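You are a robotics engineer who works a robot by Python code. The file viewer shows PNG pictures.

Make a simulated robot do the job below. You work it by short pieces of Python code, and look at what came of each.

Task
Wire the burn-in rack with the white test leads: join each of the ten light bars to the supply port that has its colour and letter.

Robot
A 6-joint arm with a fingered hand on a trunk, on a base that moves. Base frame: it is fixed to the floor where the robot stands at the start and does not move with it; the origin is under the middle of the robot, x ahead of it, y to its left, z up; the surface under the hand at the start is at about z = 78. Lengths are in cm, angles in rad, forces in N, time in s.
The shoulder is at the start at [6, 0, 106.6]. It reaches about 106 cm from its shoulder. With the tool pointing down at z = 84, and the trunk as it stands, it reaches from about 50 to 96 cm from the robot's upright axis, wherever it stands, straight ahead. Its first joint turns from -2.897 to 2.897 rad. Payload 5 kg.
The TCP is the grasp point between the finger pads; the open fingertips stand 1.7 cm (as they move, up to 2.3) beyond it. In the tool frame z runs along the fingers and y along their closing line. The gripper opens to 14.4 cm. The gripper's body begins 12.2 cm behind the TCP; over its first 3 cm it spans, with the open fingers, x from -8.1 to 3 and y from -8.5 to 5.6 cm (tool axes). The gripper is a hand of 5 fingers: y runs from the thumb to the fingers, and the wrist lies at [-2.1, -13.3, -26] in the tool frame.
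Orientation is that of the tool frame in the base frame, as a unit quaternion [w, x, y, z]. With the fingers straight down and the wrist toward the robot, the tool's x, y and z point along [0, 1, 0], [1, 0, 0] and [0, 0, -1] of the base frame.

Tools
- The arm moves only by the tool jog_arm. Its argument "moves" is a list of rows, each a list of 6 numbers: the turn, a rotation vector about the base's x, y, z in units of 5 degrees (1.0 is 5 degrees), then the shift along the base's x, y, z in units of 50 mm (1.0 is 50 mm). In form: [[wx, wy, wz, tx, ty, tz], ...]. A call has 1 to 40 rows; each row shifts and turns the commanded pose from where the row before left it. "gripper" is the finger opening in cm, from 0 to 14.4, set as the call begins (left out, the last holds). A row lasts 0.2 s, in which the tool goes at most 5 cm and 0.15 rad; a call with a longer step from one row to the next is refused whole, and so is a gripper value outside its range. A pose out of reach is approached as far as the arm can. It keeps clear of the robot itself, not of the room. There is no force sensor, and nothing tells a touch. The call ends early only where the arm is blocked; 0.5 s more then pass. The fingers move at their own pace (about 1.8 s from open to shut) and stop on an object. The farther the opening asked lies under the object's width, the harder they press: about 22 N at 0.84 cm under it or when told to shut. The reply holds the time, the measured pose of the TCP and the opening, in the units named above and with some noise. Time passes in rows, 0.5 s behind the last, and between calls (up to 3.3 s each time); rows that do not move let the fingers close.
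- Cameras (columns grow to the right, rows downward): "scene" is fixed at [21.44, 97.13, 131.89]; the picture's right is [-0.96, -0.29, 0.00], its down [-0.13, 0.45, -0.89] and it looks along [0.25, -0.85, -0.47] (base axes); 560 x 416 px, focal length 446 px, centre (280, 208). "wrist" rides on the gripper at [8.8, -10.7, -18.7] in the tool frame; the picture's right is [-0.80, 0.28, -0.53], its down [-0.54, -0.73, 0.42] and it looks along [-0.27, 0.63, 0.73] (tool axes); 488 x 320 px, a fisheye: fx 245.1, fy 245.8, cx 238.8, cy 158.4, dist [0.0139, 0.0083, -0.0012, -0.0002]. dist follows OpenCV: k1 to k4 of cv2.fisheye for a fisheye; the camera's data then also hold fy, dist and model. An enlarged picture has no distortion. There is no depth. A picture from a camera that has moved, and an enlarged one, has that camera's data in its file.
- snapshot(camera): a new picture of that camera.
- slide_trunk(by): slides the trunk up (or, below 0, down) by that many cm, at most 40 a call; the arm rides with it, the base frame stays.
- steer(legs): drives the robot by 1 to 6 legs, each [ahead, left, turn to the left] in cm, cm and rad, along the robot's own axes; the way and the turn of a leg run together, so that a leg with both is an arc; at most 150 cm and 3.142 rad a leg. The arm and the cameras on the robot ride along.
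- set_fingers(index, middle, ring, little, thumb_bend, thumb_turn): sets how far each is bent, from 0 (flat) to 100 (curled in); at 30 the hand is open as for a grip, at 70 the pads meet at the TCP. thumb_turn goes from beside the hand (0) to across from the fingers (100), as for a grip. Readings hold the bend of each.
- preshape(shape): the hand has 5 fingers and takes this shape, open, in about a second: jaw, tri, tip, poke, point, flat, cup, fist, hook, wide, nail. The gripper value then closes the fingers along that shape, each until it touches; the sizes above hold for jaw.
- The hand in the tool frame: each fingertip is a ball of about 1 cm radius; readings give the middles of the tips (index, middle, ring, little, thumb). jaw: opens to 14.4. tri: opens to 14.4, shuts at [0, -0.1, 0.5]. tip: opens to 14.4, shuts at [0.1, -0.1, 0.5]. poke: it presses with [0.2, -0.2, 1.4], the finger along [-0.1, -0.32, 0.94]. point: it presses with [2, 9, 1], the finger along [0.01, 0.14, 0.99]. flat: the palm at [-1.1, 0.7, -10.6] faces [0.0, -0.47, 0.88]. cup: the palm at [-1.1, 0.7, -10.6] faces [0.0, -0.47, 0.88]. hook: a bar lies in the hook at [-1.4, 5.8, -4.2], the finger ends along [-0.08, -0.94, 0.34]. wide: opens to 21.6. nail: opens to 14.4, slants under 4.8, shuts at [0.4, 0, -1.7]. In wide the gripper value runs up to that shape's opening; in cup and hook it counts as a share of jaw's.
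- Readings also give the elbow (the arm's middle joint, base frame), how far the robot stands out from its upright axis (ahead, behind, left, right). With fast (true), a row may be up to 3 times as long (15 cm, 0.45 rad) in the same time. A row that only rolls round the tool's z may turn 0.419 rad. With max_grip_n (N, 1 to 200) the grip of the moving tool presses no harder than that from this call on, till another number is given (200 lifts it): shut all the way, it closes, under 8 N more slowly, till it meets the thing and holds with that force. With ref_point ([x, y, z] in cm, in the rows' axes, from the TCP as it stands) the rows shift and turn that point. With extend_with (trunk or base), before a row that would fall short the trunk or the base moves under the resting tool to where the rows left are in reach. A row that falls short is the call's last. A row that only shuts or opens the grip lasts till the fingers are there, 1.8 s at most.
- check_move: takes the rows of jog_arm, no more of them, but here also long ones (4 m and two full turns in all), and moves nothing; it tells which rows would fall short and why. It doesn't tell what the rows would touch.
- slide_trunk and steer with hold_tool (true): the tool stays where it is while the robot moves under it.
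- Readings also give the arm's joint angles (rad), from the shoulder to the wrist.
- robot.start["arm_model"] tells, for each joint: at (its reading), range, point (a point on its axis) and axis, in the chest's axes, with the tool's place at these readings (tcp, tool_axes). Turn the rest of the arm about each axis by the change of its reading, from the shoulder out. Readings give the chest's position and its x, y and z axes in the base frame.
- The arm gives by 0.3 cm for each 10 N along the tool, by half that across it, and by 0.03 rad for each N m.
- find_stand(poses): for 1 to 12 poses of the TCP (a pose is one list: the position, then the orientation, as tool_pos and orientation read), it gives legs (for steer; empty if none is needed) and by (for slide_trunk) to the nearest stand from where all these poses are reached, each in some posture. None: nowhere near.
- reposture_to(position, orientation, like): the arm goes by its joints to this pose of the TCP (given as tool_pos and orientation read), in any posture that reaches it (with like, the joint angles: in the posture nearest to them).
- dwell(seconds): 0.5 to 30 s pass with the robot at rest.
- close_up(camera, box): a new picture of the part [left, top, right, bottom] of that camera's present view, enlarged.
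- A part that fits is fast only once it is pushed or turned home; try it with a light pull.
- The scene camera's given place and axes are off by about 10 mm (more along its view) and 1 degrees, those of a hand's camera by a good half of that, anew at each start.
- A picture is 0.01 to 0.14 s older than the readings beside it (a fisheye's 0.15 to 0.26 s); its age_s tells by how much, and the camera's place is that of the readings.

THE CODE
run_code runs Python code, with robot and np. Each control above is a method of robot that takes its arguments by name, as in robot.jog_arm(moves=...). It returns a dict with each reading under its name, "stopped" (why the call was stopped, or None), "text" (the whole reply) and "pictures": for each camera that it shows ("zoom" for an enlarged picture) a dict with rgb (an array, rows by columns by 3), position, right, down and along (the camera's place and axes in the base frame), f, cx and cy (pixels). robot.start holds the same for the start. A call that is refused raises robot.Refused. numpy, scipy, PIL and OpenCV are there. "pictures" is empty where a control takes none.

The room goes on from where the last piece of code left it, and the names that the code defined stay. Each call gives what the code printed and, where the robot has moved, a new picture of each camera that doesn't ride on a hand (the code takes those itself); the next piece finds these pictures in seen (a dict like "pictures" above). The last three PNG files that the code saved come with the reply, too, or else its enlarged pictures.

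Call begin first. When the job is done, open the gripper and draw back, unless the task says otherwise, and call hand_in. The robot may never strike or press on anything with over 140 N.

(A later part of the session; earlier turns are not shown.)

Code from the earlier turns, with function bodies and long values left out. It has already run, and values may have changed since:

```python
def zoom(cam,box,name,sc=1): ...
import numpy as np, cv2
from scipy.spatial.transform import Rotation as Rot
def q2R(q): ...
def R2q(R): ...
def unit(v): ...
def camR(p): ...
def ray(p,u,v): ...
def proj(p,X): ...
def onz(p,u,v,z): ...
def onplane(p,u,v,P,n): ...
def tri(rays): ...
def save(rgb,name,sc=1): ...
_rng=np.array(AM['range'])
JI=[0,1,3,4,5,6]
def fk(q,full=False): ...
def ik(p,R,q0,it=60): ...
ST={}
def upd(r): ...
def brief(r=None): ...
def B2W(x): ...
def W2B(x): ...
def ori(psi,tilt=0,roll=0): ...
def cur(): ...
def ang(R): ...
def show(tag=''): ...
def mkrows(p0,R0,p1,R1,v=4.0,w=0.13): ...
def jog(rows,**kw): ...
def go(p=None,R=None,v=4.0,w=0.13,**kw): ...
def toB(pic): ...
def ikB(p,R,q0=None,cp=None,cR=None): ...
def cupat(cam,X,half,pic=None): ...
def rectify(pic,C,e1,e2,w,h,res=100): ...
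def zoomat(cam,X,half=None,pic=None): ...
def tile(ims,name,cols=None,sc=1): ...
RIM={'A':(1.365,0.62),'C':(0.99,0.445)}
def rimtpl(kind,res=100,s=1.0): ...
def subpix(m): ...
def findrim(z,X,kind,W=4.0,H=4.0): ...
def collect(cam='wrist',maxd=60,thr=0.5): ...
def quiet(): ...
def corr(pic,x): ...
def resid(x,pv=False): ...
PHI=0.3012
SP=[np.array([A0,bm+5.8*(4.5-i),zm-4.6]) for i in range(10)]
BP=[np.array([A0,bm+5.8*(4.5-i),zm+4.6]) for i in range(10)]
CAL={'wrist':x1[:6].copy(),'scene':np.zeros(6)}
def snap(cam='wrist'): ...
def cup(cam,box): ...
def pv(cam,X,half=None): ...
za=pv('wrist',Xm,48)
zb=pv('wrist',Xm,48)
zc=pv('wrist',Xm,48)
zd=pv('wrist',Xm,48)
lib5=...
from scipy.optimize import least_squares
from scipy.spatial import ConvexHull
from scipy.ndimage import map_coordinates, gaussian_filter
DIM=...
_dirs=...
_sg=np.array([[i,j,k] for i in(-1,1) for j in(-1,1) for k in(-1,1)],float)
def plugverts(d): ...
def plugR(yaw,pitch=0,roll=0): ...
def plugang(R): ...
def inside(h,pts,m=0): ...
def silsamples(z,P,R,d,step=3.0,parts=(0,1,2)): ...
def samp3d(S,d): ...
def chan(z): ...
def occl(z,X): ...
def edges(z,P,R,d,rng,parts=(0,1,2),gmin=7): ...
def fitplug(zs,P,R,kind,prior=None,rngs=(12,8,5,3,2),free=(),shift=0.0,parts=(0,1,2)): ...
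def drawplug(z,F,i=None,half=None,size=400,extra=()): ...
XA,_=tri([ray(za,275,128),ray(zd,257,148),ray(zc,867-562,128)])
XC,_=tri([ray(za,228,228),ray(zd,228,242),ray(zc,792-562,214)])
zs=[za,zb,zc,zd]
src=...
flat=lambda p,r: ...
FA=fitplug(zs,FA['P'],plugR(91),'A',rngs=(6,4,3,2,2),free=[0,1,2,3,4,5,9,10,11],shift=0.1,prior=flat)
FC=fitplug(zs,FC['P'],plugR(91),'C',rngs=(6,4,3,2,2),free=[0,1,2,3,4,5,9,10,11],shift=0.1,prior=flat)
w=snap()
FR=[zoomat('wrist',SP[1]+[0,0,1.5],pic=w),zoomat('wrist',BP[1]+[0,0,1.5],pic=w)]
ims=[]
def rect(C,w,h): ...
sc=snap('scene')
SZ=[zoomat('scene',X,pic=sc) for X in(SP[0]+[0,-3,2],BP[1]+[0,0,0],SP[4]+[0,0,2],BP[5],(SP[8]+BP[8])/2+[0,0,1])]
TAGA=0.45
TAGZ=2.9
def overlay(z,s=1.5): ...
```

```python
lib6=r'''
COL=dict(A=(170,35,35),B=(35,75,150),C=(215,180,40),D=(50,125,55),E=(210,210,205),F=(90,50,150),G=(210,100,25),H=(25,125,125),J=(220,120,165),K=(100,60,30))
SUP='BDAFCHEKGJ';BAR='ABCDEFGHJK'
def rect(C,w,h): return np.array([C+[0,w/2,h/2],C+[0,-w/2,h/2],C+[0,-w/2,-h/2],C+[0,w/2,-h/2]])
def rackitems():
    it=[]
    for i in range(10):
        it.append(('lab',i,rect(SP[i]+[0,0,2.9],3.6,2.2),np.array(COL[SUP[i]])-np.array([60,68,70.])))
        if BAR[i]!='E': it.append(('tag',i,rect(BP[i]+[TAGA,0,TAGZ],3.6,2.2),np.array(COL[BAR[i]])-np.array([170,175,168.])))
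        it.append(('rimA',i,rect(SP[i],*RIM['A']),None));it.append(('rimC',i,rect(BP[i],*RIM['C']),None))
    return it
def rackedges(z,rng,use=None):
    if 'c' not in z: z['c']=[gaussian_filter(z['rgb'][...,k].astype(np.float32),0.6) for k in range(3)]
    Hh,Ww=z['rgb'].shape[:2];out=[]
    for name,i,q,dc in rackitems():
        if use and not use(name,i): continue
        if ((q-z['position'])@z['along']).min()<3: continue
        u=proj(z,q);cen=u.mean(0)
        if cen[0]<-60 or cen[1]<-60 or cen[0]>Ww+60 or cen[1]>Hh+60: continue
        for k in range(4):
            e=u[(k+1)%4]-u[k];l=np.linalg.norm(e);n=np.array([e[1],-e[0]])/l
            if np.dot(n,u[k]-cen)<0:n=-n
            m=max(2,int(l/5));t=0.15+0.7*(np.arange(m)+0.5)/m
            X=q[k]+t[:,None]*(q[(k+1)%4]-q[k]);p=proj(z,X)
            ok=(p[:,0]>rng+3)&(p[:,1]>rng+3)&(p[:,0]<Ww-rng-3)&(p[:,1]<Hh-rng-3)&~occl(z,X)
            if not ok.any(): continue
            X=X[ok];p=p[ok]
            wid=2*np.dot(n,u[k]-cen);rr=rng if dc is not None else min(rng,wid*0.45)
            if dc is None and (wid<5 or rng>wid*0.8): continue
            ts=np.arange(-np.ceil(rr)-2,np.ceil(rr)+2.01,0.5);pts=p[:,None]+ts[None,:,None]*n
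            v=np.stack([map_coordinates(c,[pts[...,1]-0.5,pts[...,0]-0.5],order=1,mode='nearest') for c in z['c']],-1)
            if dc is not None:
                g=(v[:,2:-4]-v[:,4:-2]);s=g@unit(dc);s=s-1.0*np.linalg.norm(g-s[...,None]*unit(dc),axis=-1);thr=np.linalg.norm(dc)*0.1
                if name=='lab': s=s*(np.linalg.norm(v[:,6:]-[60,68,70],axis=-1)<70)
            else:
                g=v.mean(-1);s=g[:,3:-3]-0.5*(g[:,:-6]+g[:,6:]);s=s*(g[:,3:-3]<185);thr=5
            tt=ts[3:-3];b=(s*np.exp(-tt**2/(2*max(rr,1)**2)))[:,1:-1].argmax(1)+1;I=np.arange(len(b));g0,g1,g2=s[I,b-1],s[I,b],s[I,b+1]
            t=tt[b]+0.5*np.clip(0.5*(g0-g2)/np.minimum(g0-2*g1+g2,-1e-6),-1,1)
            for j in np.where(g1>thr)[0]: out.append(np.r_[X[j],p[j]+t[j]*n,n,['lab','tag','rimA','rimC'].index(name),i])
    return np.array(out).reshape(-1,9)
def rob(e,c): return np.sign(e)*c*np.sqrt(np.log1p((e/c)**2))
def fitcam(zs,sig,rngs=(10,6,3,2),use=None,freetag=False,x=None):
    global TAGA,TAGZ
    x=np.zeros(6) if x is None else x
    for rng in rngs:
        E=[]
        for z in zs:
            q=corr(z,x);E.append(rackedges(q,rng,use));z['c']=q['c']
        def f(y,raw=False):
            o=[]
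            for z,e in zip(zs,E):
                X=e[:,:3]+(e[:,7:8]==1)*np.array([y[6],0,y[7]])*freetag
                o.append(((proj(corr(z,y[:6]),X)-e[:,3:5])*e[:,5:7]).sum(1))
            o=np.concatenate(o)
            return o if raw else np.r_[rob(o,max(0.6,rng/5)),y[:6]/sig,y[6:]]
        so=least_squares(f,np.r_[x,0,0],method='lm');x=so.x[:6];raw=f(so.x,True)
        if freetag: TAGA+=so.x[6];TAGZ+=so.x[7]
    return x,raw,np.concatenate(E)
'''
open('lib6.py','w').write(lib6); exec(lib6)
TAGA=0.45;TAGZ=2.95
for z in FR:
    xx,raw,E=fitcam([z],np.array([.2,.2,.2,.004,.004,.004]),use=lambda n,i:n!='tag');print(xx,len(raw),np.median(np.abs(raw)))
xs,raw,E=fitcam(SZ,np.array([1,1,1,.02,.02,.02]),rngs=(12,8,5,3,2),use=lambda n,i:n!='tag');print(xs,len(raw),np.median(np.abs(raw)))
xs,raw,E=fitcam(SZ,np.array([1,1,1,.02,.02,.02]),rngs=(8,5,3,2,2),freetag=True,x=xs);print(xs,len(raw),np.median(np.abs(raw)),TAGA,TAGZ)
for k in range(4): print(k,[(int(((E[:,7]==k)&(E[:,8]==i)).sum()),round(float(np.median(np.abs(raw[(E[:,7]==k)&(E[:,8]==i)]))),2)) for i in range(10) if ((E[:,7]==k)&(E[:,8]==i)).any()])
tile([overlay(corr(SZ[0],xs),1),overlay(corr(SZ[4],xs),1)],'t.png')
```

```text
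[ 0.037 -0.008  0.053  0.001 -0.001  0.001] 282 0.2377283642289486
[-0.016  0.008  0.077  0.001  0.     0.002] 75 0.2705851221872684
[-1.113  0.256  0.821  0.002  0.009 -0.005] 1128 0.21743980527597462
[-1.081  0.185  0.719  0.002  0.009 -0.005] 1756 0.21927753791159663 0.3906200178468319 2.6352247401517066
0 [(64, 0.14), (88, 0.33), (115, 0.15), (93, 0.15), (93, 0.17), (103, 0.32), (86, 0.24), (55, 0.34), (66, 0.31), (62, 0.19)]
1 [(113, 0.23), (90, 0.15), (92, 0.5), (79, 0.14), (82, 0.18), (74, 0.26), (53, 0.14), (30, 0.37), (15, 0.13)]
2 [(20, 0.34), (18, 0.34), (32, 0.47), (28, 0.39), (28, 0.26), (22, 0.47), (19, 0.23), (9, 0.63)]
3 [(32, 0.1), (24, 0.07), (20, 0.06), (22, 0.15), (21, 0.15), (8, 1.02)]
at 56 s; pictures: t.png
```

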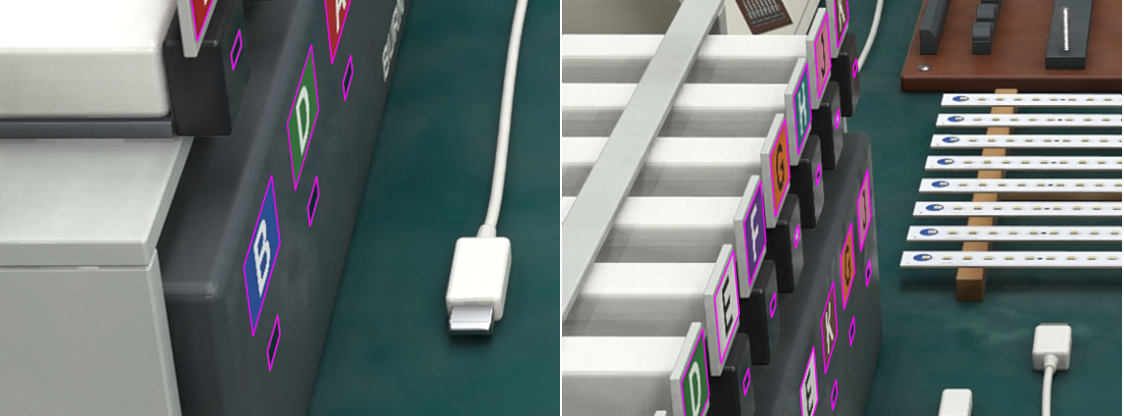

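```python
CAL['scene']=xs.copy()
sc=snap('scene')
zA=zoomat('scene',FA['P'],pic=sc)
for F,k in((FA,'A'),(FC,'C')):
    G=fitplug([zA],F['P'],F['R'],k,prior=lambda p,r:np.r_[plugang(r)[1:]/0.1,(p[2]-79.0)/1.0]);print(k,G['P'],plugang(G['R']),G['sd'],G['rms'])
    G=fitplug([zA]+zs,F['P'],F['R'],k,prior=flat,shift=0.1);print(k,G['P'],plugang(G['R']),G['sh'].ravel(),G['rms'])
ZT=78.55
def zc_(k): return ZT+DIM[k][2]/2
def lie(k): return lambda p,r:np.r_[plugang(r)[1:]/0.1,(p[2]-zc_(k))/0.005]
ends={1:[('A',(210,305),92),('C',(228,203),-90)],2:[('C',(233,285),90),('A',(244,192),-90)],3:[('C',(254,276),90),('A',(262,188),-90)],4:[('A',(279,327),92),('C',(271,214),-90)],5:[('C',(298,327),90),('A',(288,213),-90)],6:[('A',(305,288),90),('C',(294,195),-90)],7:[('A',(329,355),90),('C',(308,226),-90)],8:[('C',(356,318),95),('A',(316,209),-85)],9:[('A',(270,361),-170)],10:[('A',(218,129),-90)]}
PL={};ims=[]
for n,es in ends.items():
    for k,(u,v),yaw in es:
        c=onz(sc,u+0.5,v+0.5,zc_(k));R=plugR(yaw);z=zoomat('scene',c,pic=sc)
        G=fitplug([z],c+R@[1.2,0,0],R,k,prior=lie(k),rngs=(20,14,8,5,3,2));PL[(n,k)]=G
        print(n,k,G['P'].round(2),plugang(G['R'])[0].round(1),G['inl'],G['n'],G['rms']);ims.append(drawplug(z,G,size=180))
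tile(ims,'t.png',6)
```

```text
A [49.051 29.858 78.38 ] [91.966 -0.004  0.005] [0.011 0.277 0.247 0.002 0.002 0.004] [0.47]
A [49.222 30.392 78.919] [91.79  -0.009  0.019] [-0.151 -0.047 -0.082  0.197  0.161 -0.018 -0.017  0.038 -0.176  0.059] [0.47, 0.26, 0.26, 0.21, 0.32]
C [45.857 30.06  78.827] [90.641 -0.004  0.005] [0.026 0.304 0.273 0.002 0.002 0.004] [0.43]
C [46.012 30.043 78.866] [90.692 -0.02   0.018] [-0.155 -0.041 -0.084  0.202  0.161 -0.029 -0.034  0.043 -0.174  0.057] [0.44, 0.26, 0.34, 0.33, 0.37]
1 A [61.34 24.71 79.05] 90.4 [74] [79] [0.43]
1 C [ 61.58 -18.27  79.  ] -89.3 [38] [40] [0.21]
2 C [57.62 18.56 79.  ] 90.4 [60] [64] [0.38]
2 A [ 57.83 -24.07  79.05] -89.4 [31] [51] [1.05]
3 C [53.82 15.92 79.  ] 89.1 [56] [60] [0.47]
3 A [ 52.99 -27.    79.05] -90.8 [48] [50] [0.44]
4 A [49.08 30.61 79.05] 91.7 [77] [87] [0.47]
4 C [ 50.42 -12.34  79.  ] -88.2 [39] [41] [0.26]
5 C [45.88 30.25 79.  ] 90.6 [63] [76] [0.48]
5 A [ 46.38 -12.35  79.05] -90.4 [38] [59] [0.84]
6 A [44.1  20.04 79.05] 89.9 [63] [71] [0.48]
6 C [ 44.07 -22.91  79.  ] -90.2 [31] [37] [0.48]
7 A [41.52 36.71 79.05] 90.2 [94] [100] [0.35]
7 C [41.76 -6.25 79.  ] -89.8 [49] [52] [0.47]
8 C [35.7  28.11 79.  ] 95.0 [74] [78] [0.35]
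8 A [ 39.37 -14.35  79.05] -85.9 [34] [57] [1.0]
9 A [49.18 36.11 79.05] -172.4 [130] [139] [0.4]
10 A [ 70.81 -79.85  79.05] -90.2 [23] [23] [0.26]
at 56 s; pictures: t.png
```

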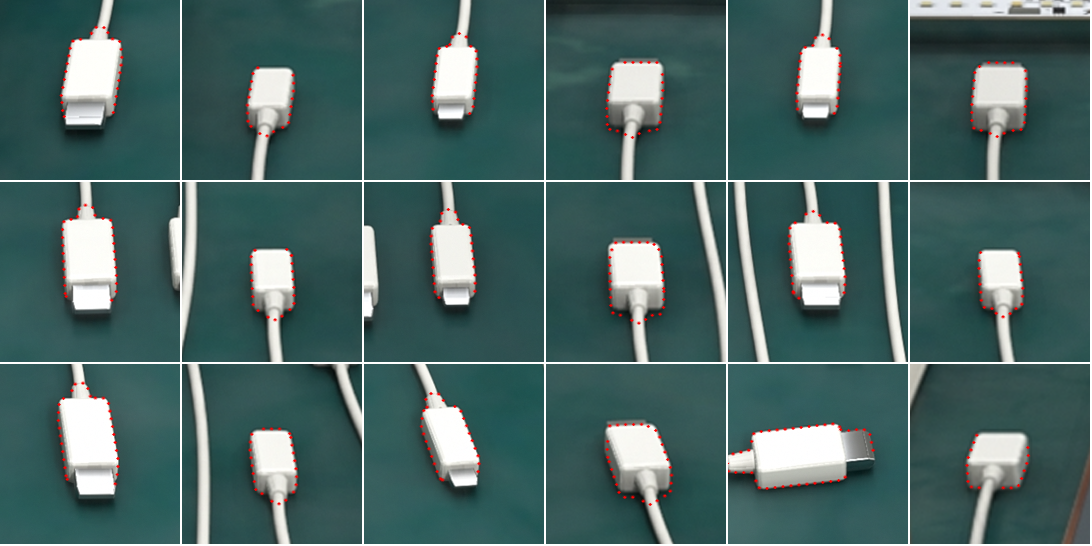

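```python
go((48,35,104),ori(90,0));show()
ims=[]
for shp in('tip','nail'):
    upd(robot.preshape(shape=shp))
    for g in(2.6,1.3):
        r=jog([[0]*6]*2,gripper=g);print(shp,g,r['grip_width'],r['fingertips'],r['bend'])
        p,R=cur();z=zoomat('scene',p+[0,0,2],half=55)
        im=rectify(z,p+[0,0,3],R[:,1]*-1,R[:,2],14,12,36)
        cv2.line(im,(0,9*36),(14*36,9*36),(255,0,0),1);cv2.line(im,(7*36,0),(7*36,12*36),(255,0,0),1);cv2.line(im,(0,11*36),(14*36,11*36),(255,255,0),1)
        ims.append(im)
tile(ims,'t.png',2)
```

```text
t 58.2 p [ 48.07  35.14 103.7 ] ang [89.8 -0.2  0.5] w 3.04 J [-0.65  0.28  1.62 -0.79  0.92  0.72] stop None
tip 2.6 2.5 [[-0.02, 2.19, 0.61], [-1.22, -0.57, -6.73], [-3.52, -1.03, -7.85], [-5.24, -1.17, -8.76], [-0.04, -2.36, 0.39]] [62.0, 93.0, 95.0, 96.0, 63.0, 100.0]
tip 1.3 1.44 [[0.06, 1.68, 0.59], [-1.23, -0.51, -6.75], [-3.52, -1.03, -7.85], [-5.24, -1.17, -8.76], [0.03, -1.8, 0.38]] [66.0, 93.0, 95.0, 96.0, 66.0, 100.0]
nail 2.6 2.51 [[0.37, 2.28, -1.62], [-1.23, -0.51, -6.75], [-3.5, -1.0, -7.9], [-5.24, -1.17, -8.76], [0.27, -2.37, -1.72]] [72.0, 93.0, 95.0, 96.0, 48.0, 100.0]
nail 1.3 1.32 [[0.41, 1.71, -1.64], [-1.23, -0.51, -6.75], [-3.5, -1.02, -7.89], [-5.1, -1.2, -8.79], [0.32, -1.77, -1.85]] [73.0, 93.0, 95.0, 96.0, 52.0, 100.0]
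at 68 s; pictures: scene, t.png
```

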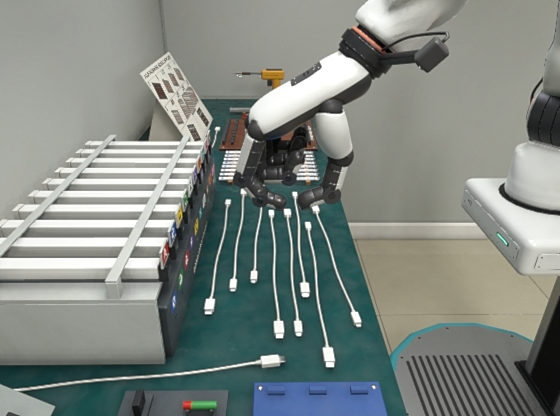

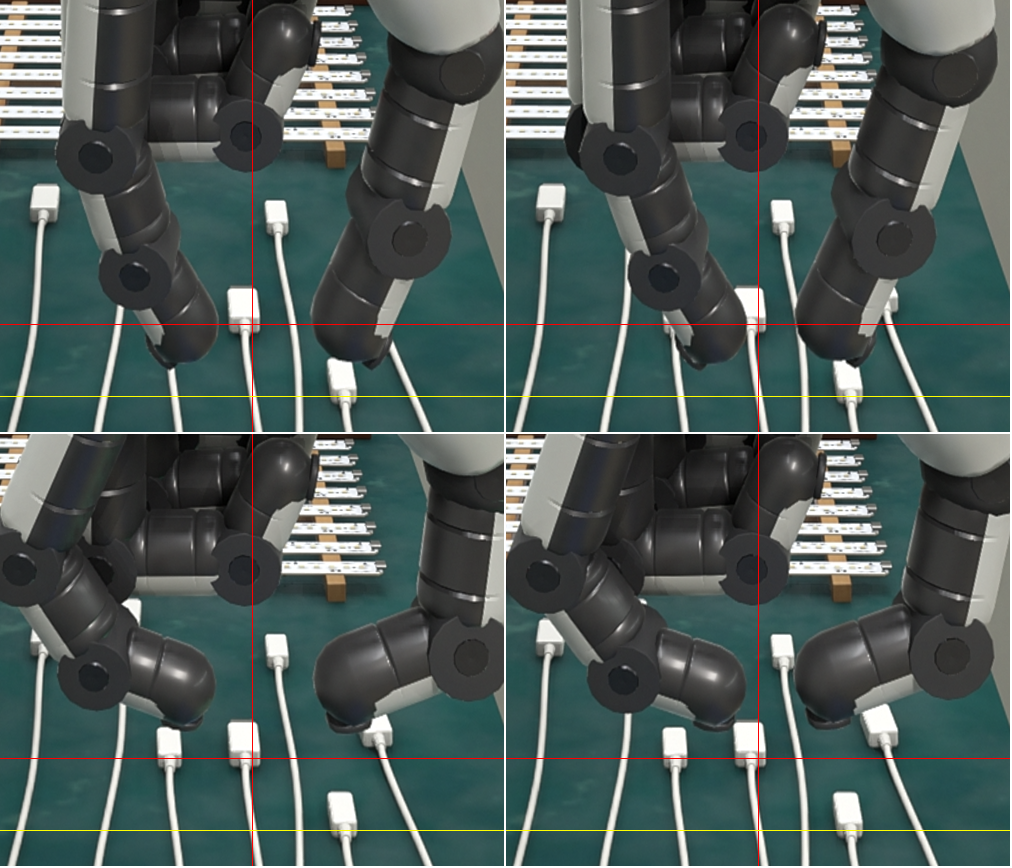

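```python
def tips():
    p,R=cur();return p+np.array(ST['r']['fingertips'])@R.T
def circ(z,c,r,n=48):
    o=np.array(z['position']);d=unit(c-o);e1=unit(np.cross(d,[0.3,0.2,1]));e2=np.cross(d,e1);t=np.linspace(0,2*np.pi,n,endpoint=False)
    L=np.linalg.norm(c-o);return c-d*r*r/L+r*np.sqrt(1-(r/L)**2)*(np.cos(t)[:,None]*e1+np.sin(t)[:,None]*e2)
def uncorr(z):
    x=CAL[z['cam']];d=dict(z);Rc=camR(z)@Rot.from_rotvec(x[3:6]).as_matrix().T
    d['position']=z['position']-Rc@x[:3];d['right'],d['down'],d['along']=Rc.T;return d
upd(robot.preshape(shape='tip'))
go((52,5,100),ori(90,0))
FT=[];ims=[]
for g in(12,6,1.6):
    jog([[0]*6]*2,gripper=g);upd(robot.dwell(seconds=0.6));T=tips();w=snap()
    for j,rad in((0,1.0),(4,1.1)):
        z=zoomat('wrist',T[j],pic=w);z['tip']=(j,T[j],np.array(ST['r']['fingertips'][j]));FT.append(z)
        im=z['rgb'].copy()
        for zz,col in((z,(255,0,0)),(uncorr(z),(0,255,255))):
            for u in proj(zz,circ(zz,T[j],rad)): cv2.circle(im,tuple(int(v) for v in (u-0.5)*16),16,col,-1,cv2.LINE_AA,4)
        c=proj(z,T[j]).astype(int);ims.append(im[max(c[1]-130,0):c[1]+130,max(c[0]-130,0):c[0]+130])
tile(ims,'t.png',3,1.3)
```

```text
at 78 s; pictures: scene, t.png
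```

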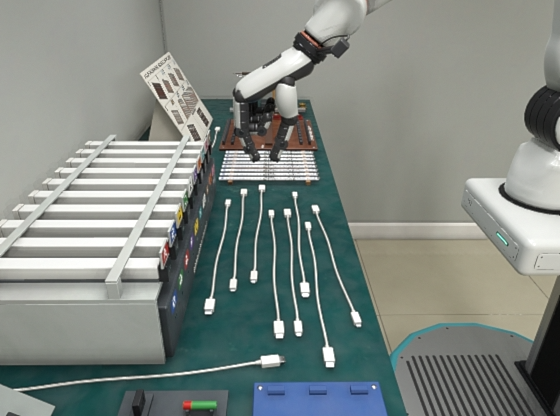

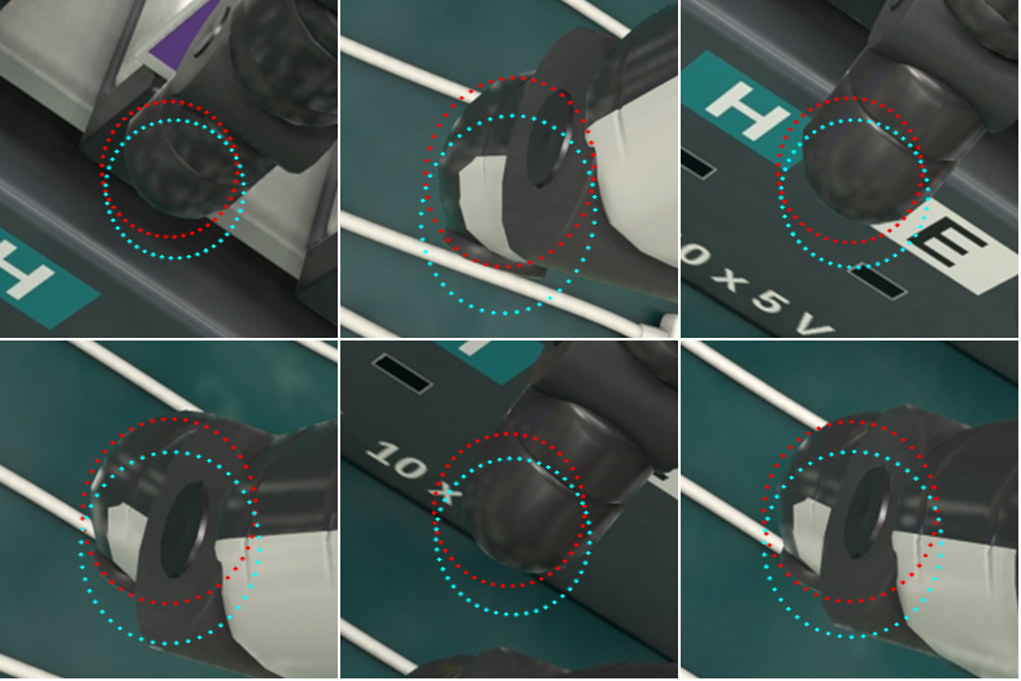

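```python
def step(d,n=1,**kw):
    return jog([list(np.r_[0,0,0,B2W(d)/5/n])]*n,**kw)
go((55,30,90),ori(90,0),gripper=2.4);go((55,30,81.2),ori(90,0),v=2);upd(robot.dwell(seconds=0.6));show()
z0=cur()[0][2];cum=0;ims=[]
for i in range(12):
    step([0,0,-0.15]);cum-=0.15;p,R=cur();T=tips()
    print(round(z0+cum,2),p.round(2),ang(R).round(2),T[0].round(2),T[4].round(2),ST['r']['grip_width'],ST['r']['stopped'])
    if p[2]-(z0+cum)>0.25: break
z=zoomat('scene',p+[0,0,-1]);save(z['rgb'],'z.png',1.5)
```

```text
t 82.0 p [54.97 29.94 81.21] ang [89.8  0.  -0.3] w 2.23 J [-0.5   0.63  1.71 -1.07  0.43  1.24] stop None
81.06 [55.02 29.92 81.01] [89.83  0.04 -0.25] [57.2  30.01 80.4 ] [52.84 29.91 80.48] 2.23 None
80.91 [54.93 30.   80.92] [89.83  0.04 -0.25] [57.11 30.09 80.31] [52.75 29.99 80.39] 2.23 None
80.76 [55.02 30.01 80.76] [89.83  0.04 -0.25] [57.19 30.09 80.15] [52.83 30.   80.23] 2.23 None
80.61 [54.98 30.04 80.69] [89.83  0.04 -0.25] [57.15 30.13 80.08] [52.79 30.03 80.16] 2.23 None
80.46 [55.01 30.   80.56] [89.83  0.04 -0.25] [57.18 30.09 79.95] [52.82 29.99 80.03] 2.23 None
80.31 [55.04 29.96 80.3 ] [89.83  0.02 -0.41] [57.21 30.05 79.7 ] [52.85 29.95 79.76] 2.23 None
80.16 [54.94 30.09 80.15] [89.83 -0.05 -0.32] [57.11 30.17 79.54] [52.75 30.07 79.62] 2.23 None
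80.01 [54.86 30.03 79.98] [89.83 -0.05 -0.32] [57.03 30.11 79.37] [52.67 30.01 79.45] 2.23 None
79.86 [54.9  29.99 79.9 ] [89.83 -0.05 -0.32] [57.07 30.08 79.29] [52.71 29.98 79.37] 2.23 None
79.71 [54.89 29.99 79.85] [89.83 -0.05 -0.32] [57.06 30.07 79.24] [52.61 29.99 79.4 ] 2.26 None
79.56 [54.93 29.95 79.78] [89.83 -0.05 -0.32] [57.1  30.04 79.17] [52.65 29.96 79.33] 2.25 None
79.41 [54.93 29.97 79.77] [89.83  0.04 -0.25] [57.11 30.06 79.16] [52.66 29.98 79.32] 2.26 None
at 88 s; pictures: scene, z.png
```

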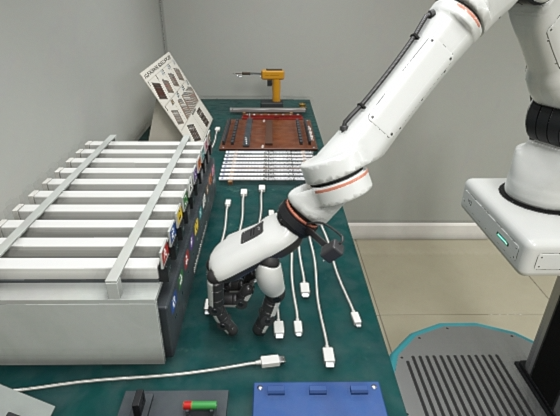

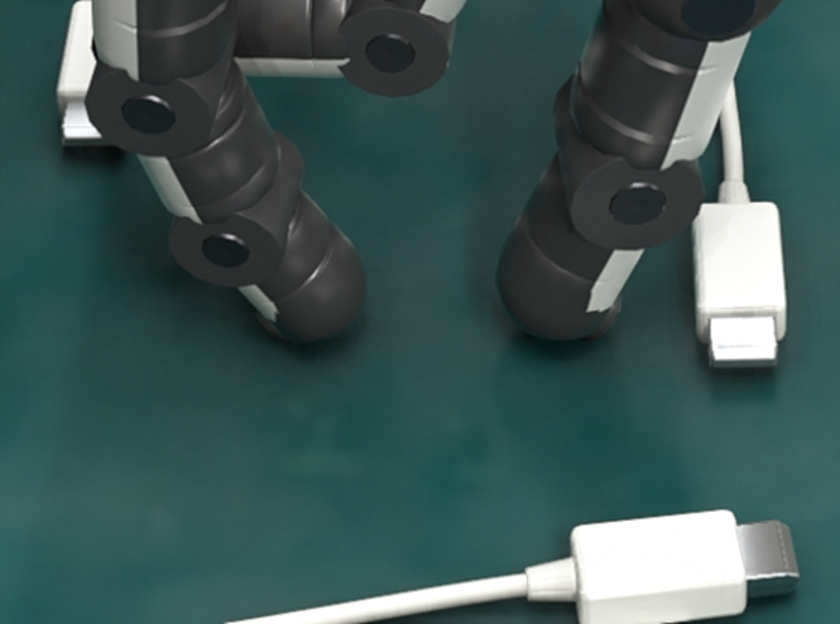

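```python
step([0,0,6],3);show()
def chest(a,b,hd=0,z=106.6):
    return B2W([a,b,z]),Rot.from_rotvec([0,0,PHI+np.radians(hd)]).as_matrix()
print(W2B(ST['cp']))
_lo=np.array([_rng[i,0] for i in JI]);_hi=np.array([_rng[i,1] for i in JI])
def margin(q): return float(np.minimum(q[JI]-_lo,_hi-q[JI]).min())
def ikpath(poses,q0,cp=None,cR=None):
    q=np.array(q0,float);m=9;s=9;p0,R0=poses[0]
    q,e=ikB(p0,R0,q,cp,cR)
    if e>2e-3: return None,-1,0
    for p1,R1 in poses[1:]:
        dr=Rot.from_matrix(R1@R0.T).as_rotvec();n=int(max(1,np.linalg.norm(p1-p0)/4,np.linalg.norm(dr)/0.12))+1
        for k in range(1,n+1):
            q2,e=ikB(p0+(p1-p0)*k/n,Rot.from_rotvec(dr*k/n).as_matrix()@R0,q,cp,cR)
            if e>2e-3 or np.abs(q2-q).max()>0.9: return q2,-1,0
            q=q2;m=min(m,margin(q));s=min(s,abs(q[5]))
        p0,R0=p1,R1
    return q,m,s
q0=np.array([-0.1,0.5,0,1.9,-1.4,0.9,2.4])
for base in[(-8,0),(-8,15),(-8,30),(-3,30),(-3,15)]:
  for z in(106.6,117):
    cp,cR=chest(*base,0,z);out=[]
    for X in([57.8,-22.5,80],[53,-25,80],[46.4,-11,80],[39.4,-13,80]):
        X=np.array(X)
        q,m,s=ikpath([(X+[0,0,8],ori(0,25)),(X+[0,0,8],ori(-90,25)),(X,ori(-90,25))],q0,cp,cR);out.append((round(m,2),round(s,2),None if q is None else round(q[6],2)))
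    print(base,z,out)
```

```text
t 89.0 p [55.09 29.94 85.42] ang [89.8 -0.  -0.3] w 2.43 J [-0.5   0.56  1.7  -0.94  0.49  1.08] stop None
[-13.453   0.211 106.56 ]
(-8, 0) 106.6 [(0.43, np.float64(0.8), np.float64(2.39)), (0.44, np.float64(0.72), np.float64(2.56)), (0.14, np.float64(0.93), np.float64(2.86)), (-1, 0, None)]
(-8, 0) 117 [(0.26, np.float64(0.73), np.float64(2.49)), (0.13, np.float64(0.69), np.float64(2.68)), (-1, 0, None), (-1, 0, None)]
(-8, 15) 106.6 [(-1, 0, np.float64(1.44)), (0.65, np.float64(0.52), np.float64(2.31)), (0.27, np.float64(0.66), np.float64(2.71)), (0.1, np.float64(0.57), np.float64(2.81))]
(-8, 15) 117 [(-1, 0, np.float64(1.99)), (0.24, np.float64(0.5), np.float64(2.4)), (-1, 0, None), (-1, 0, None)]
(-8, 30) 106.6 [(-1, 0, np.float64(1.78)), (-1, 0, np.float64(1.93)), (0.48, np.float64(0.44), np.float64(2.5)), (0.35, np.float64(0.33), np.float64(2.61))]
(-8, 30) 117 [(-1, 0, np.float64(1.69)), (-1, 0, np.float64(2.08)), (-1, 0, None), (-1, 0, None)]
(-3, 30) 106.6 [(-1, 0, np.float64(1.71)), (0.43, np.float64(0.33), np.float64(2.06)), (0.36, np.float64(0.38), np.float64(2.61)), (-1, 0, None)]
(-3, 30) 117 [(-1, 0, np.float64(1.92)), (-1, 0, np.float64(1.98)), (-1, 0, None), (-1, 0, None)]
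(-3, 15) 106.6 [(0.6, np.float64(0.55), np.float64(2.37)), (0.51, np.float64(0.47), np.float64(2.48)), (0.13, np.float64(0.63), np.float64(2.8)), (-1, 0, None)]
(-3, 15) 117 [(0.2, np.float64(0.53), np.float64(2.48)), (-1, 0, None), (-1, 0, None), (-1, 0, None)]
at 89 s; pictures: scene
```

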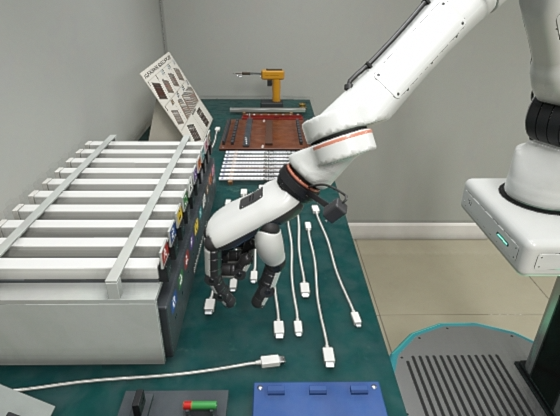

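```python
lib7=r'''
CMD={}
def sync():
    CMD['p'],CMD['R']=cur()
def jog(rows,**kw):
    for i in range(0,len(rows),40):
        rr=[[float(x) for x in a] for a in rows[i:i+40]]
        r=upd(robot.jog_arm(moves=rr,**kw));kw.pop('gripper',None)
        for a in rr:
            CMD['p']=CMD['p']+W2B(a[3:])*5;CMD['R']=Rot.from_rotvec(W2B(a[:3])*np.radians(5)).as_matrix()@CMD['R']
        p,R=cur();ep=np.linalg.norm(p-CMD['p']);er=Rot.from_matrix(R@CMD['R'].T).magnitude()
        extra=[l for l in r['text'].split('\n') if ':' not in l or 'short' in l or 'block' in l]
        if r['stopped'] or ep>1.6 or er>0.1 or extra:
            print('!! stopped',r['stopped'],'off by',round(ep,2),round(er,3),extra);sync();ST['bad']=True;break
    return r
def rowsfor(poses,v=4.0,w=0.13):
    p0,R0=CMD['p'],CMD['R'];rows=[]
    for p,R in poses:
        p=p0 if p is None else np.array(p,float);R=R0 if R is None else R
        rows+=mkrows(p0,R0,p,R,v,w);p0,R0=p,R
    return rows
def go(p=None,R=None,v=4.0,w=0.13,**kw): return jog(rowsfor([(p,R)],v,w),**kw)
def step(d,n=1,**kw): return jog([list(np.r_[0,0,0,B2W(d)/5/n])]*n,**kw)
def rest(s=0.5): return upd(robot.dwell(seconds=s))
'''
open('lib7.py','w').write(lib7); exec(lib7)
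sync()
go((45,25,100),ori(90,0));go((40,-35,110),ori(30,0));rest();show()
BG=np.mean([snap('scene')['rgb'].astype(float) for _ in range(2)],0)
go((25,-10,125),ori(60,0));rest();show()
BG2=np.mean([snap('scene')['rgb'].astype(float) for _ in range(2)],0)
HV=[]
for ps,tl,ro in[(90,-25,0),(120,-20,0),(150,0,0),(90,10,0),(60,-10,-10),(30,0,-15),(0,0,-20),(0,25,0),(-30,10,-10)]:
    R=ori(ps,tl,ro);p=np.array([48,22,112])-R@[-2,-4,-13]
    q,m,s=ikpath([(CMD['p'],CMD['R']),(p,R)],ST['q'])
    if m<0.03: print('skip',ps);continue
    go(p,R);rest();show();HV.append(snap('scene'))
tile([h['rgb'][:260,100:460] for h in HV]+[BG2[:260,100:460].astype(np.uint8)],'t.png',4,0.8)
```

```text
t 95.3 p [ 39.8  -34.87 110.29] ang [30.   0.5  0.2] w 2.44 J [ 0.58  0.03  1.77 -0.64  0.92  0.44] stop None
!! stopped None off by 1.76 0.037 ["out of reach, approached as far as the arm can: row 9 (row 9: the arm would meet the robot's body; short by 2.1 cm and 0.035 rad)"]
 t 98.7 p [ 25.71 -11.4  124.19] ang [57.9  0.  -0.2] w 2.44 J [ 0.3  -0.62  1.98 -0.56  1.37 -0.1 ] stop None
 t 102.7 p [52.09 18.28 99.32] ang [ 90.1 -24.8   0.4] w 2.44 J [-0.52  0.33  1.7  -1.14  1.03  0.6 ] stop None
 t 104.7 p [52.84 21.64 99.06] ang [120.  -19.5   0.3] w 2.44 J [-0.42  0.23  1.83 -0.64  0.51  0.04] stop None
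 t 106.7 p [48.5  26.28 99.  ] ang [150.2   0.3   0.5] w 2.44 J [-0.25  0.3   1.71  0.43  0.9  -1.43] stop None
 t 109.7 p [52.07 26.1  99.59] ang [90.2 10.2  0.2] w 2.44 J [-0.38  0.23  1.81 -0.35  0.52  0.48] stop None
 t 111.8 p [53.34 18.54 99.69] ang [ 60.2 -10.   -9.9] w 2.44 J [-0.55  0.38  1.66 -1.29  1.23  1.17] stop None
 t 113.6 p [ 53.55  16.62 100.53] ang [ 30.2  -0.2 -14.6] w 2.44 J [-0.57  0.48  1.52 -1.41  1.61  1.47] stop None
 t 115.6 p [ 50.13  13.61 101.06] ang [  0.1   0.1 -19.9] w 2.44 J [-0.55  0.69  1.23 -1.63  2.26  1.37] stop None
 t 117.6 p [ 55.4   17.93 101.11] ang [ 0.2 25.1 -0.1] w 2.44 J [-0.55  0.47  1.51 -1.25  1.55  2.09] stop None
 t 119.6 p [ 48.75  14.44 100.32] ang [-29.9  10.   -9.9] w 2.44 J [-0.49  0.75  1.08 -1.56  2.52  1.61] stop None
at 120 s; pictures: scene, t.png
```

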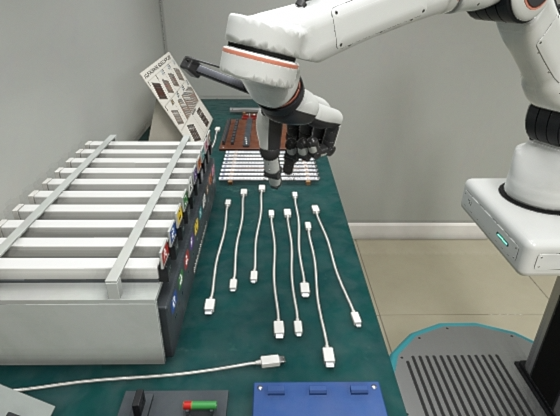

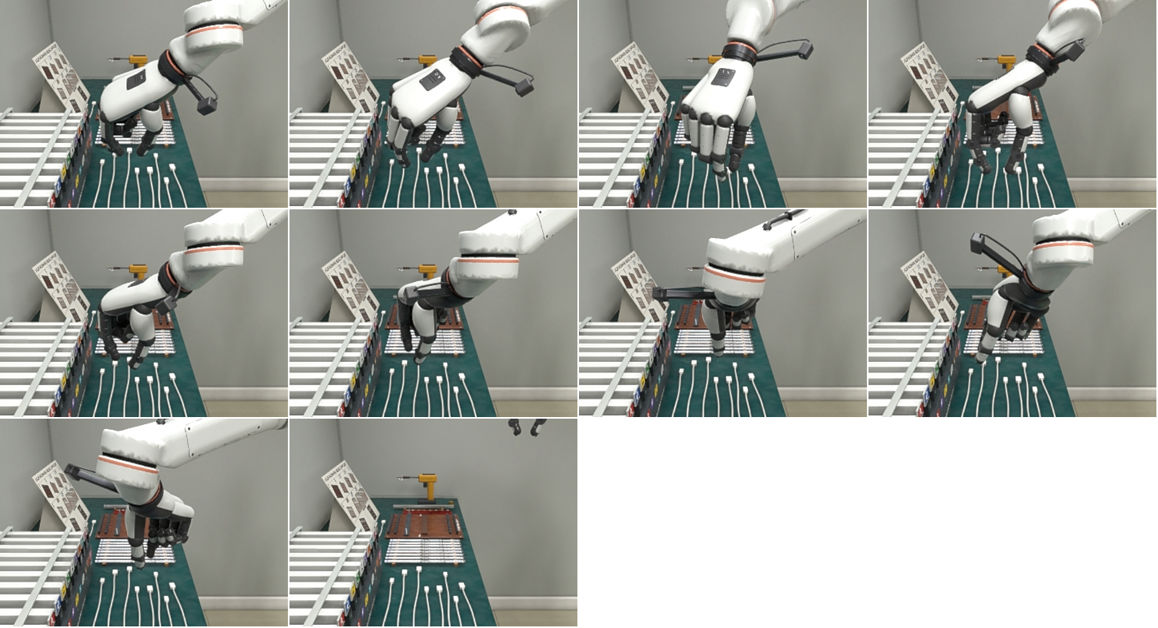

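```python
lib8=r'''
def handballs(w=2.4):
    g=w/2+1.0;caps=[]
    def chain(*n):
        for a,b in zip(n[:-1],n[1:]): caps.append((np.array(a,float),np.array(b,float)))
    chain((0,g,0.35,1.0),(0.2,g*0.8+1.7,-1.7,1.15),(0.5,g*0.5+3.3,-5,1.25),(0.8,4.6,-10.5,1.3))
    chain((-1.7,4.6,-11,1.3),(-1.6,4.3,-5.2,1.25),(-1.3,0.4,-4.6,1.15),(-1.2,-0.5,-6.7,1.0))
    chain((-4.2,4.4,-11.3,1.3),(-4.0,3.9,-5.8,1.25),(-3.7,0.1,-5.6,1.15),(-3.5,-1,-7.8,1.0))
    chain((-6.6,4,-11.6,1.3),(-6.2,3.0,-6.9,1.2),(-5.6,-0.2,-6.7,1.1),(-5.2,-1.2,-8.7,1.0))
    chain((0,-g,0.2,1.1),(0,-g*0.85-2.1,-2.7,1.35),(0,-g*0.6-3.6,-7.0,1.5),(0,-4.5,-9.6,2.3),(0,-3.5,-13.5,1.9))
    for x0,x1 in((0.6,0),(-2.8,-2.1),(-6.2,-4.2)): chain((x0,3.8,-11.8,1.7),((x0+x1)/2,-1.5,-15.5,2.3),(x1*0.7-0.6,-6,-19.5,2.6))
    chain((-2.1,-6.5,-20.5,3.6),(-2.1,-10,-23.5,4.4),(-2.1,-13.3,-26,6.0))
    chain((0,-8,-22.5,1.3),(9.0,-11.5,-20.3,1.3));chain((9.2,-11.6,-19.8,2.2),(9.2,-11.7,-19.9,2.2))
    out=[]
    for a,b in caps:
        n=int(np.linalg.norm(a[:3]-b[:3])/0.9)+1
        out+=[a+(b-a)*k/n for k in range(n+1)]
    return np.array(out)
def handW(p,R,w=2.4):
    B=handballs(w);return B[:,:3]@R.T+p,B[:,3]
'''
open('lib8.py','w').write(lib8); exec(lib8)
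def handov(z,s=2,w=2.4):
    im=cv2.resize(z['rgb'],None,fx=s,fy=s,interpolation=cv2.INTER_CUBIC);C,r=handW(*z['tool'],w);m=np.zeros(im.shape[:2],np.uint8)
    for c,rr in zip(C,r):
        if np.dot(c-z['position'],z['along'])>rr+0.5: cv2.fillConvexPoly(m,(proj(z,circ(z,c,rr,20))*s).astype(np.int32),1)
    im[(cv2.dilate(m,np.ones((3,3)))-m)>0]=(255,0,0);return im
tile([handov(HV[i])[20:420,330:730] for i in(0,2,3,6,7,8)],'t.png',3)
```

```text
at 120 s; pictures: t.png
```

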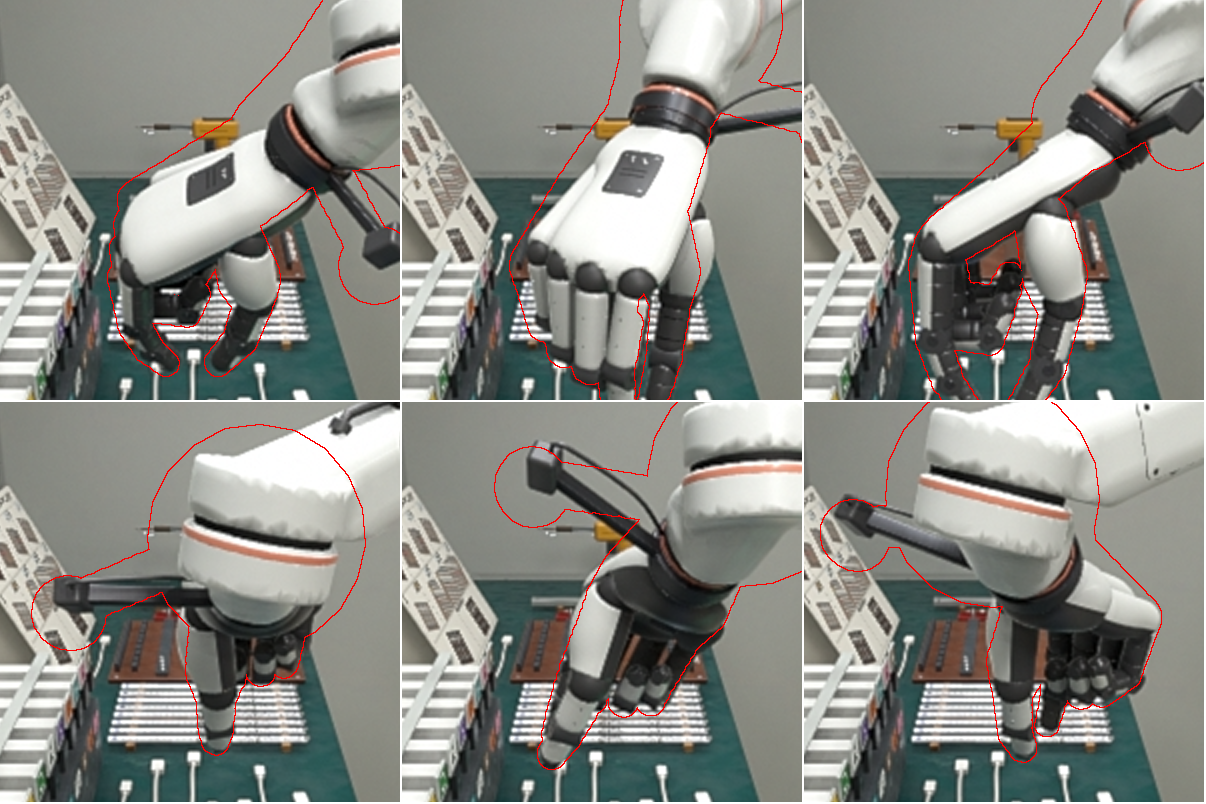

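```python
src=open('lib8.py').read()
src=src.replace("chain((0,-8,-22.5,1.3),(9.0,-11.5,-20.3,1.3));chain((9.2,-11.6,-19.8,2.2),(9.2,-11.7,-19.9,2.2))","chain((0,-6.5,-20.5,1.2),(8.8,-10.6,-19.6,1.2));chain((8.9,-10.8,-19.4,1.8),(8.9,-10.9,-19.5,1.8));chain((-0.8,-5.3,-16.5,2.2),(-4,-5.3,-16.5,2.2))")
src+=r'''
ZT=78.45
BOX={'rack':([65.4,-26,70],[100,36.2,96.9]),'tray':([30,41,70],[51,90,80.3]),'fix':([52,42,70],[69,90,83]),'plate':([70,42,70],[100,90,97]),'led':([34,-75,70],[67,-32.5,81]),'card':([72,-95,70],[100,-50,112])}
PLUGGED={}
def boxes():
    B=dict(BOX)
    for (row,i),v in PLUGGED.items():
        X=(SP if row=='A' else BP)[i];B[row+str(i)]=(X+[-3.5,-0.8,-0.5],X+[0,0.8,0.5])
    return B
def clear(p,R,w=2.4,skip=()):
    C,r=handW(p,R,w);best=(float((C[:,2]-r-ZT)[np.linalg.norm(handballs(w)[:,[0,2]],axis=1)>2.5].min()),'table')
    for n,(lo,hi) in boxes().items():
        if n in skip: continue
        lo=np.array(lo);hi=np.array(hi);q=np.maximum(lo-C,C-hi);d=np.linalg.norm(np.maximum(q,0),axis=1)+np.minimum(q.max(1),0)-r
        if d.min()<best[0]: best=(float(d.min()),n)
    return round(best[0],2),best[1]
def pathclear(poses,w=2.4,skip=()):
    p0,R0=poses[0];best=(99,'')
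    for p1,R1 in poses[1:]:
        dr=Rot.from_matrix(R1@R0.T).as_rotvec();n=int(max(np.linalg.norm(p1-p0)/1.5,np.linalg.norm(dr)/0.08))+1
        for k in range(1,n+1): best=min(best,clear(p0+(p1-p0)*k/n,Rot.from_rotvec(dr*k/n).as_matrix()@R0,w,skip))
        p0,R0=p1,R1
    return best
PINCH=np.array([0,-0.07,0.47])
def grasppose(F,tilt=25,back=1.6,dpsi=0,h=0.92,rev=False):
    yaw=plugang(F['R'])[0];c=F['P']+plugR(yaw)@[-back,0,0];c[2]=ZT+h
    R=ori(yaw+dpsi+(180 if rev else 0),tilt);return c-R@PINCH,R
def safe(poses,v=4.0,w=0.13,minc=0.3,dry=False,skip=(),**kw):
    full=[(CMD['p'],CMD['R'])]
    for p,R in poses: full.append((full[-1][0] if p is None else np.array(p,float),full[-1][1] if R is None else R))
    wd=max(ST['r']['grip_width'],kw.get('gripper',0));c=pathclear(full,wd,skip);q,m,s=ikpath(full,ST['q'])
    if dry: return c,round(m,2),round(s,2)
    if c[0]<minc or m<0.01: raise RuntimeError(f'unsafe path: clearance {c} joint margin {m:.2f} q {q}')
    ST['bad']=False;r=jog(rowsfor(full[1:],v,w),**kw)
    if ST['bad']: raise RuntimeError('move fell short')
    return r
'''
open('lib8.py','w').write(src);exec(src)
safe([((45,10,105),ori(0,20))]);show()
for key,F in PL.items():
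    print(key,F['P'].round(1),[clear(*grasppose(F,t,dpsi=0),DIM[key[1]][1]+0.8) for t in(0,15,25,35)],'rev',clear(*grasppose(F,0,rev=True),2.4))
print([clear(SP[5]+[-1.6,0,0.3]-ori(0,t)@PINCH,ori(0,t),1.6) for t in(0,10,15,20,25,35)])
print([clear(BP[5]+[-1.6,0,0.3]-ori(0,t)@PINCH,ori(0,t),1.3) for t in(0,10,15,20,25,35)])
```

```text
t 121.1 p [ 45.11   9.97 105.  ] ang [ 0.4 20.1  0.5] w 2.44 J [-0.49  0.12  1.85 -1.21  1.57  1.98] stop None
(1, 'A') [61.3 24.7 79. ] [(-1.93, 'rack'), (-1.95, 'rack'), (-1.97, 'rack'), (-1.98, 'rack')] rev (-2.76, 'rack')
(1, 'C') [ 61.6 -18.3  79. ] [(-2.89, 'rack'), (-3.52, 'rack'), (-3.86, 'rack'), (-5.16, 'rack')] rev (-2.15, 'rack')
(2, 'C') [57.6 18.6 79. ] [(1.79, 'rack'), (1.76, 'rack'), (1.75, 'rack'), (1.74, 'rack')] rev (0.1, 'rack')
(2, 'A') [ 57.8 -24.1  79. ] [(0.04, 'rack'), (-1.1, 'rack'), (-2.49, 'rack'), (-4.33, 'rack')] rev (1.6, 'rack')
(3, 'C') [53.8 15.9 79. ] [(2.74, 'table'), (2.63, 'table'), (2.44, 'table'), (2.17, 'table')] rev (0.75, 'rack')
(3, 'A') [ 53. -27.  79.] [(2.39, 'rack'), (1.09, 'rack'), (-0.71, 'rack'), (-3.21, 'rack')] rev (2.74, 'table')
(4, 'A') [49.1 30.6 79. ] [(2.74, 'table'), (2.63, 'table'), (2.44, 'table'), (2.17, 'table')] rev (2.74, 'table')
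(4, 'C') [ 50.4 -12.3  79. ] [(2.74, 'table'), (1.78, 'rack'), (-0.0, 'rack'), (-2.24, 'rack')] rev (2.74, 'table')
(5, 'C') [45.9 30.3 79. ] [(2.74, 'table'), (2.63, 'table'), (2.44, 'table'), (2.17, 'table')] rev (2.74, 'table')
(5, 'A') [ 46.4 -12.4  79. ] [(2.74, 'table'), (2.63, 'table'), (1.97, 'rack'), (0.39, 'rack')] rev (2.74, 'table')
(6, 'A') [44.1 20.  79.1] [(2.74, 'table'), (2.63, 'table'), (2.44, 'table'), (2.17, 'table')] rev (2.74, 'table')
(6, 'C') [ 44.1 -22.9  79. ] [(2.74, 'table'), (2.63, 'table'), (2.44, 'table'), (2.17, 'table')] rev (2.74, 'table')
(7, 'A') [41.5 36.7 79.1] [(2.74, 'table'), (2.63, 'table'), (2.44, 'table'), (2.17, 'table')] rev (2.74, 'table')
(7, 'C') [41.8 -6.2 79. ] [(2.74, 'table'), (2.63, 'table'), (2.44, 'table'), (2.17, 'table')] rev (2.74, 'table')
(8, 'C') [35.7 28.1 79. ] [(2.74, 'table'), (2.63, 'table'), (2.44, 'table'), (2.17, 'table')] rev (2.74, 'table')
(8, 'A') [ 39.4 -14.3  79. ] [(2.74, 'table'), (2.63, 'table'), (2.44, 'table'), (2.17, 'table')] rev (2.74, 'table')
(9, 'A') [49.2 36.1 79. ] [(0.58, 'tray'), (0.47, 'fix'), (-1.03, 'rack'), (-4.44, 'rack')] rev (0.64, 'tray')
(10, 'A') [ 70.8 -79.8  79. ] [(-13.06, 'card'), (-14.15, 'card'), (-15.79, 'card'), (-17.38, 'card')] rev (-4.79, 'card')
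[(-0.79, 'rack'), (0.53, 'rack'), (0.55, 'rack'), (0.57, 'rack'), (0.6, 'rack'), (0.64, 'rack')]
[(0.03, 'rack'), (0.53, 'rack'), (0.55, 'rack'), (0.57, 'rack'), (0.6, 'rack'), (0.64, 'rack')]
at 121 s; pictures: scene
```

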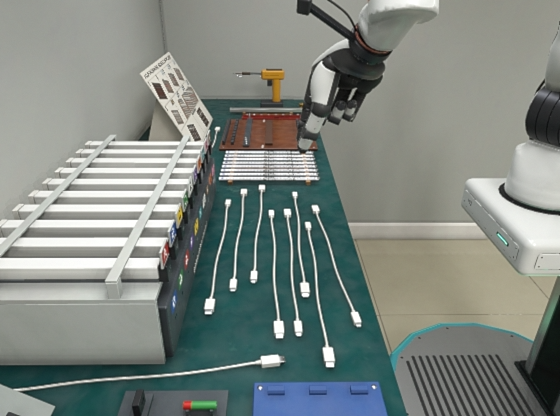

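```python
F=PL[(1,'C')]
for d in(-20,-30,-40,-50):
    print(d,[clear(*grasppose(F,t,dpsi=d,rev=True,back=1.3),2.6) for t in(15,25,35,40)])
F=PL[(2,'A')]
p,R=grasppose(F,10,rev=True);print(ikB(p,R))
safe([((52,-15,96),ori(60,10))]);rest();show()
w=snap();save(w['rgb'],'w.png',2)
```

```text
-20 [(-1.37, 'rack'), (-1.07, 'rack'), (-0.78, 'rack'), (-0.65, 'rack')]
-30 [(-0.9, 'rack'), (-0.45, 'rack'), (-0.02, 'rack'), (0.14, 'rack')]
-40 [(-0.32, 'rack'), (0.26, 'rack'), (0.58, 'rack'), (0.68, 'rack')]
-50 [(0.34, 'rack'), (0.89, 'rack'), (1.15, 'rack'), (1.27, 'rack')]
(array([ 0.524,  0.748,  0.   ,  1.561, -1.996, -0.612,  2.032]), np.float64(4.776502578836538e-05))
 t 124.5 p [ 52.01 -15.05  95.89] ang [60.1  9.9  0.3] w 2.44 J [ 0.32  0.19  1.96 -0.08  0.38  0.16] stop None
at 125 s; pictures: scene, w.png
```

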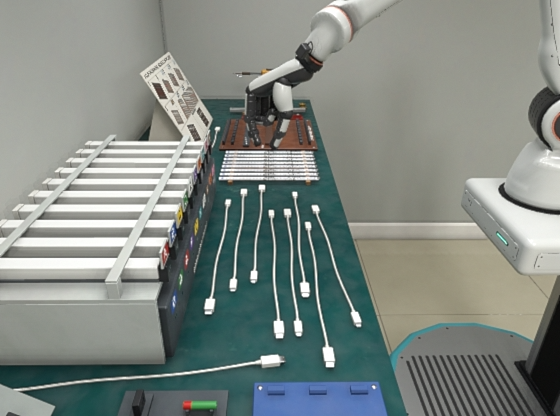

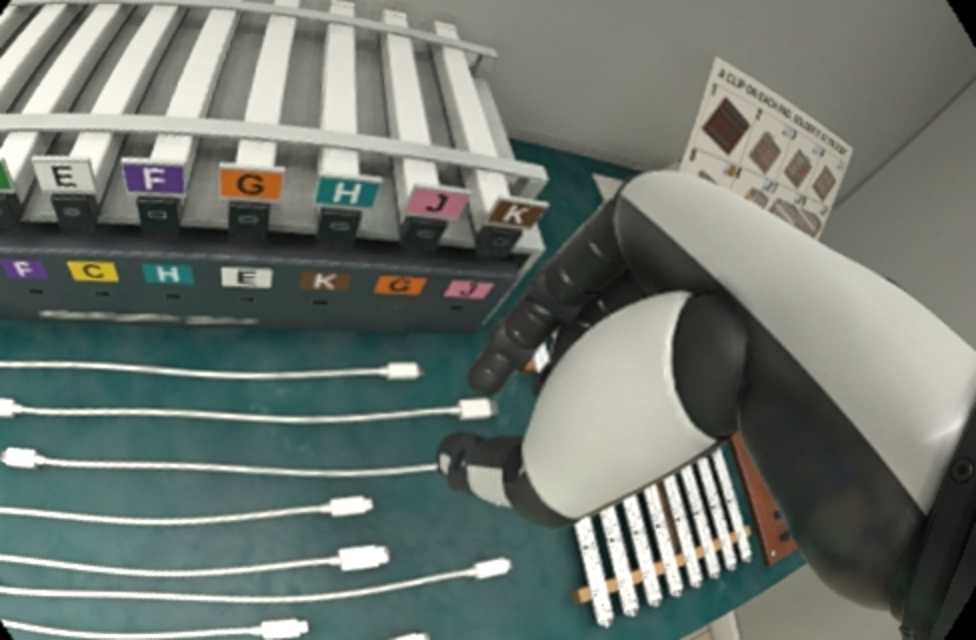

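```python
safe([((50,-13,100),ori(60,10))])
r=upd(robot.slide_trunk(by=-14,hold_tool=True));sync();show();print(r['chest position'],r['elbow'])
def zc_(k): return ZT+DIM[k][2]/2
def lie(k,s=0.005): return lambda p,r:np.r_[plugang(r)[1:]/0.1,(p[2]-zc_(k))/s]
def setocc(z,pad=0.05):
    C,r=handW(*z['tool'],ST['r']['grip_width']);k=np.linalg.norm(C-z['position'],axis=1)>r+3
    z['occ']=list(zip(C[k],r[k]+pad));return z
def refit(F,cam='wrist',rngs=(20,14,8,5,3,2),prior=None,pic=None):
    z=setocc(zoomat(cam,F['P']+F['R']@[-1,0,0],pic=pic));k=F['kind']
    G=fitplug([z],F['P'],F['R'],k,prior=prior or lie(k),rngs=rngs);G['z']=z
    print(k,cam,G['P'].round(2),plugang(G['R']).round(1),'inl',G['inl'],G['n'],G['rms']);return G
safe([((52,-24,90),ori(75,5))]);rest();show()
ims=[]
for key in[(1,'C'),(2,'A'),(3,'A'),(4,'C')]:
    G=refit(PL[key]);ims.append(drawplug(G['z'],G,size=240));PL[key]=G
tile(ims,'t.png')
```

```text
t 128.3 p [ 50.1  -13.05 100.07] ang [60.  10.2  0.2] w 2.44 J [ 0.29 -0.02  1.74 -0.24  0.87  0.08] stop None
[-12.91, -3.95, 92.58] [-3.66, -2.35, 127.94]
 t 130.0 p [ 51.89 -23.86  89.76] ang [74.8  5.1  0.2] w 2.44 J [ 0.51  0.23  1.7   0.18  0.73 -0.62] stop None
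C wrist [ 61.95 -18.58  78.9 ] [-89.7   0.   -0. ] inl [118] [123] [0.33]
A wrist [ 58.18 -23.9   78.95] [-89.5  -0.    0. ] inl [58] [141] [0.84]
A wrist [ 53.29 -27.38  78.95] [-91.4  -0.   -0. ] inl [81] [138] [0.26]
C wrist [ 50.77 -12.6   78.9 ] [-88.4   0.    0. ] inl [111] [117] [0.28]
at 130 s; pictures: scene, t.png
```

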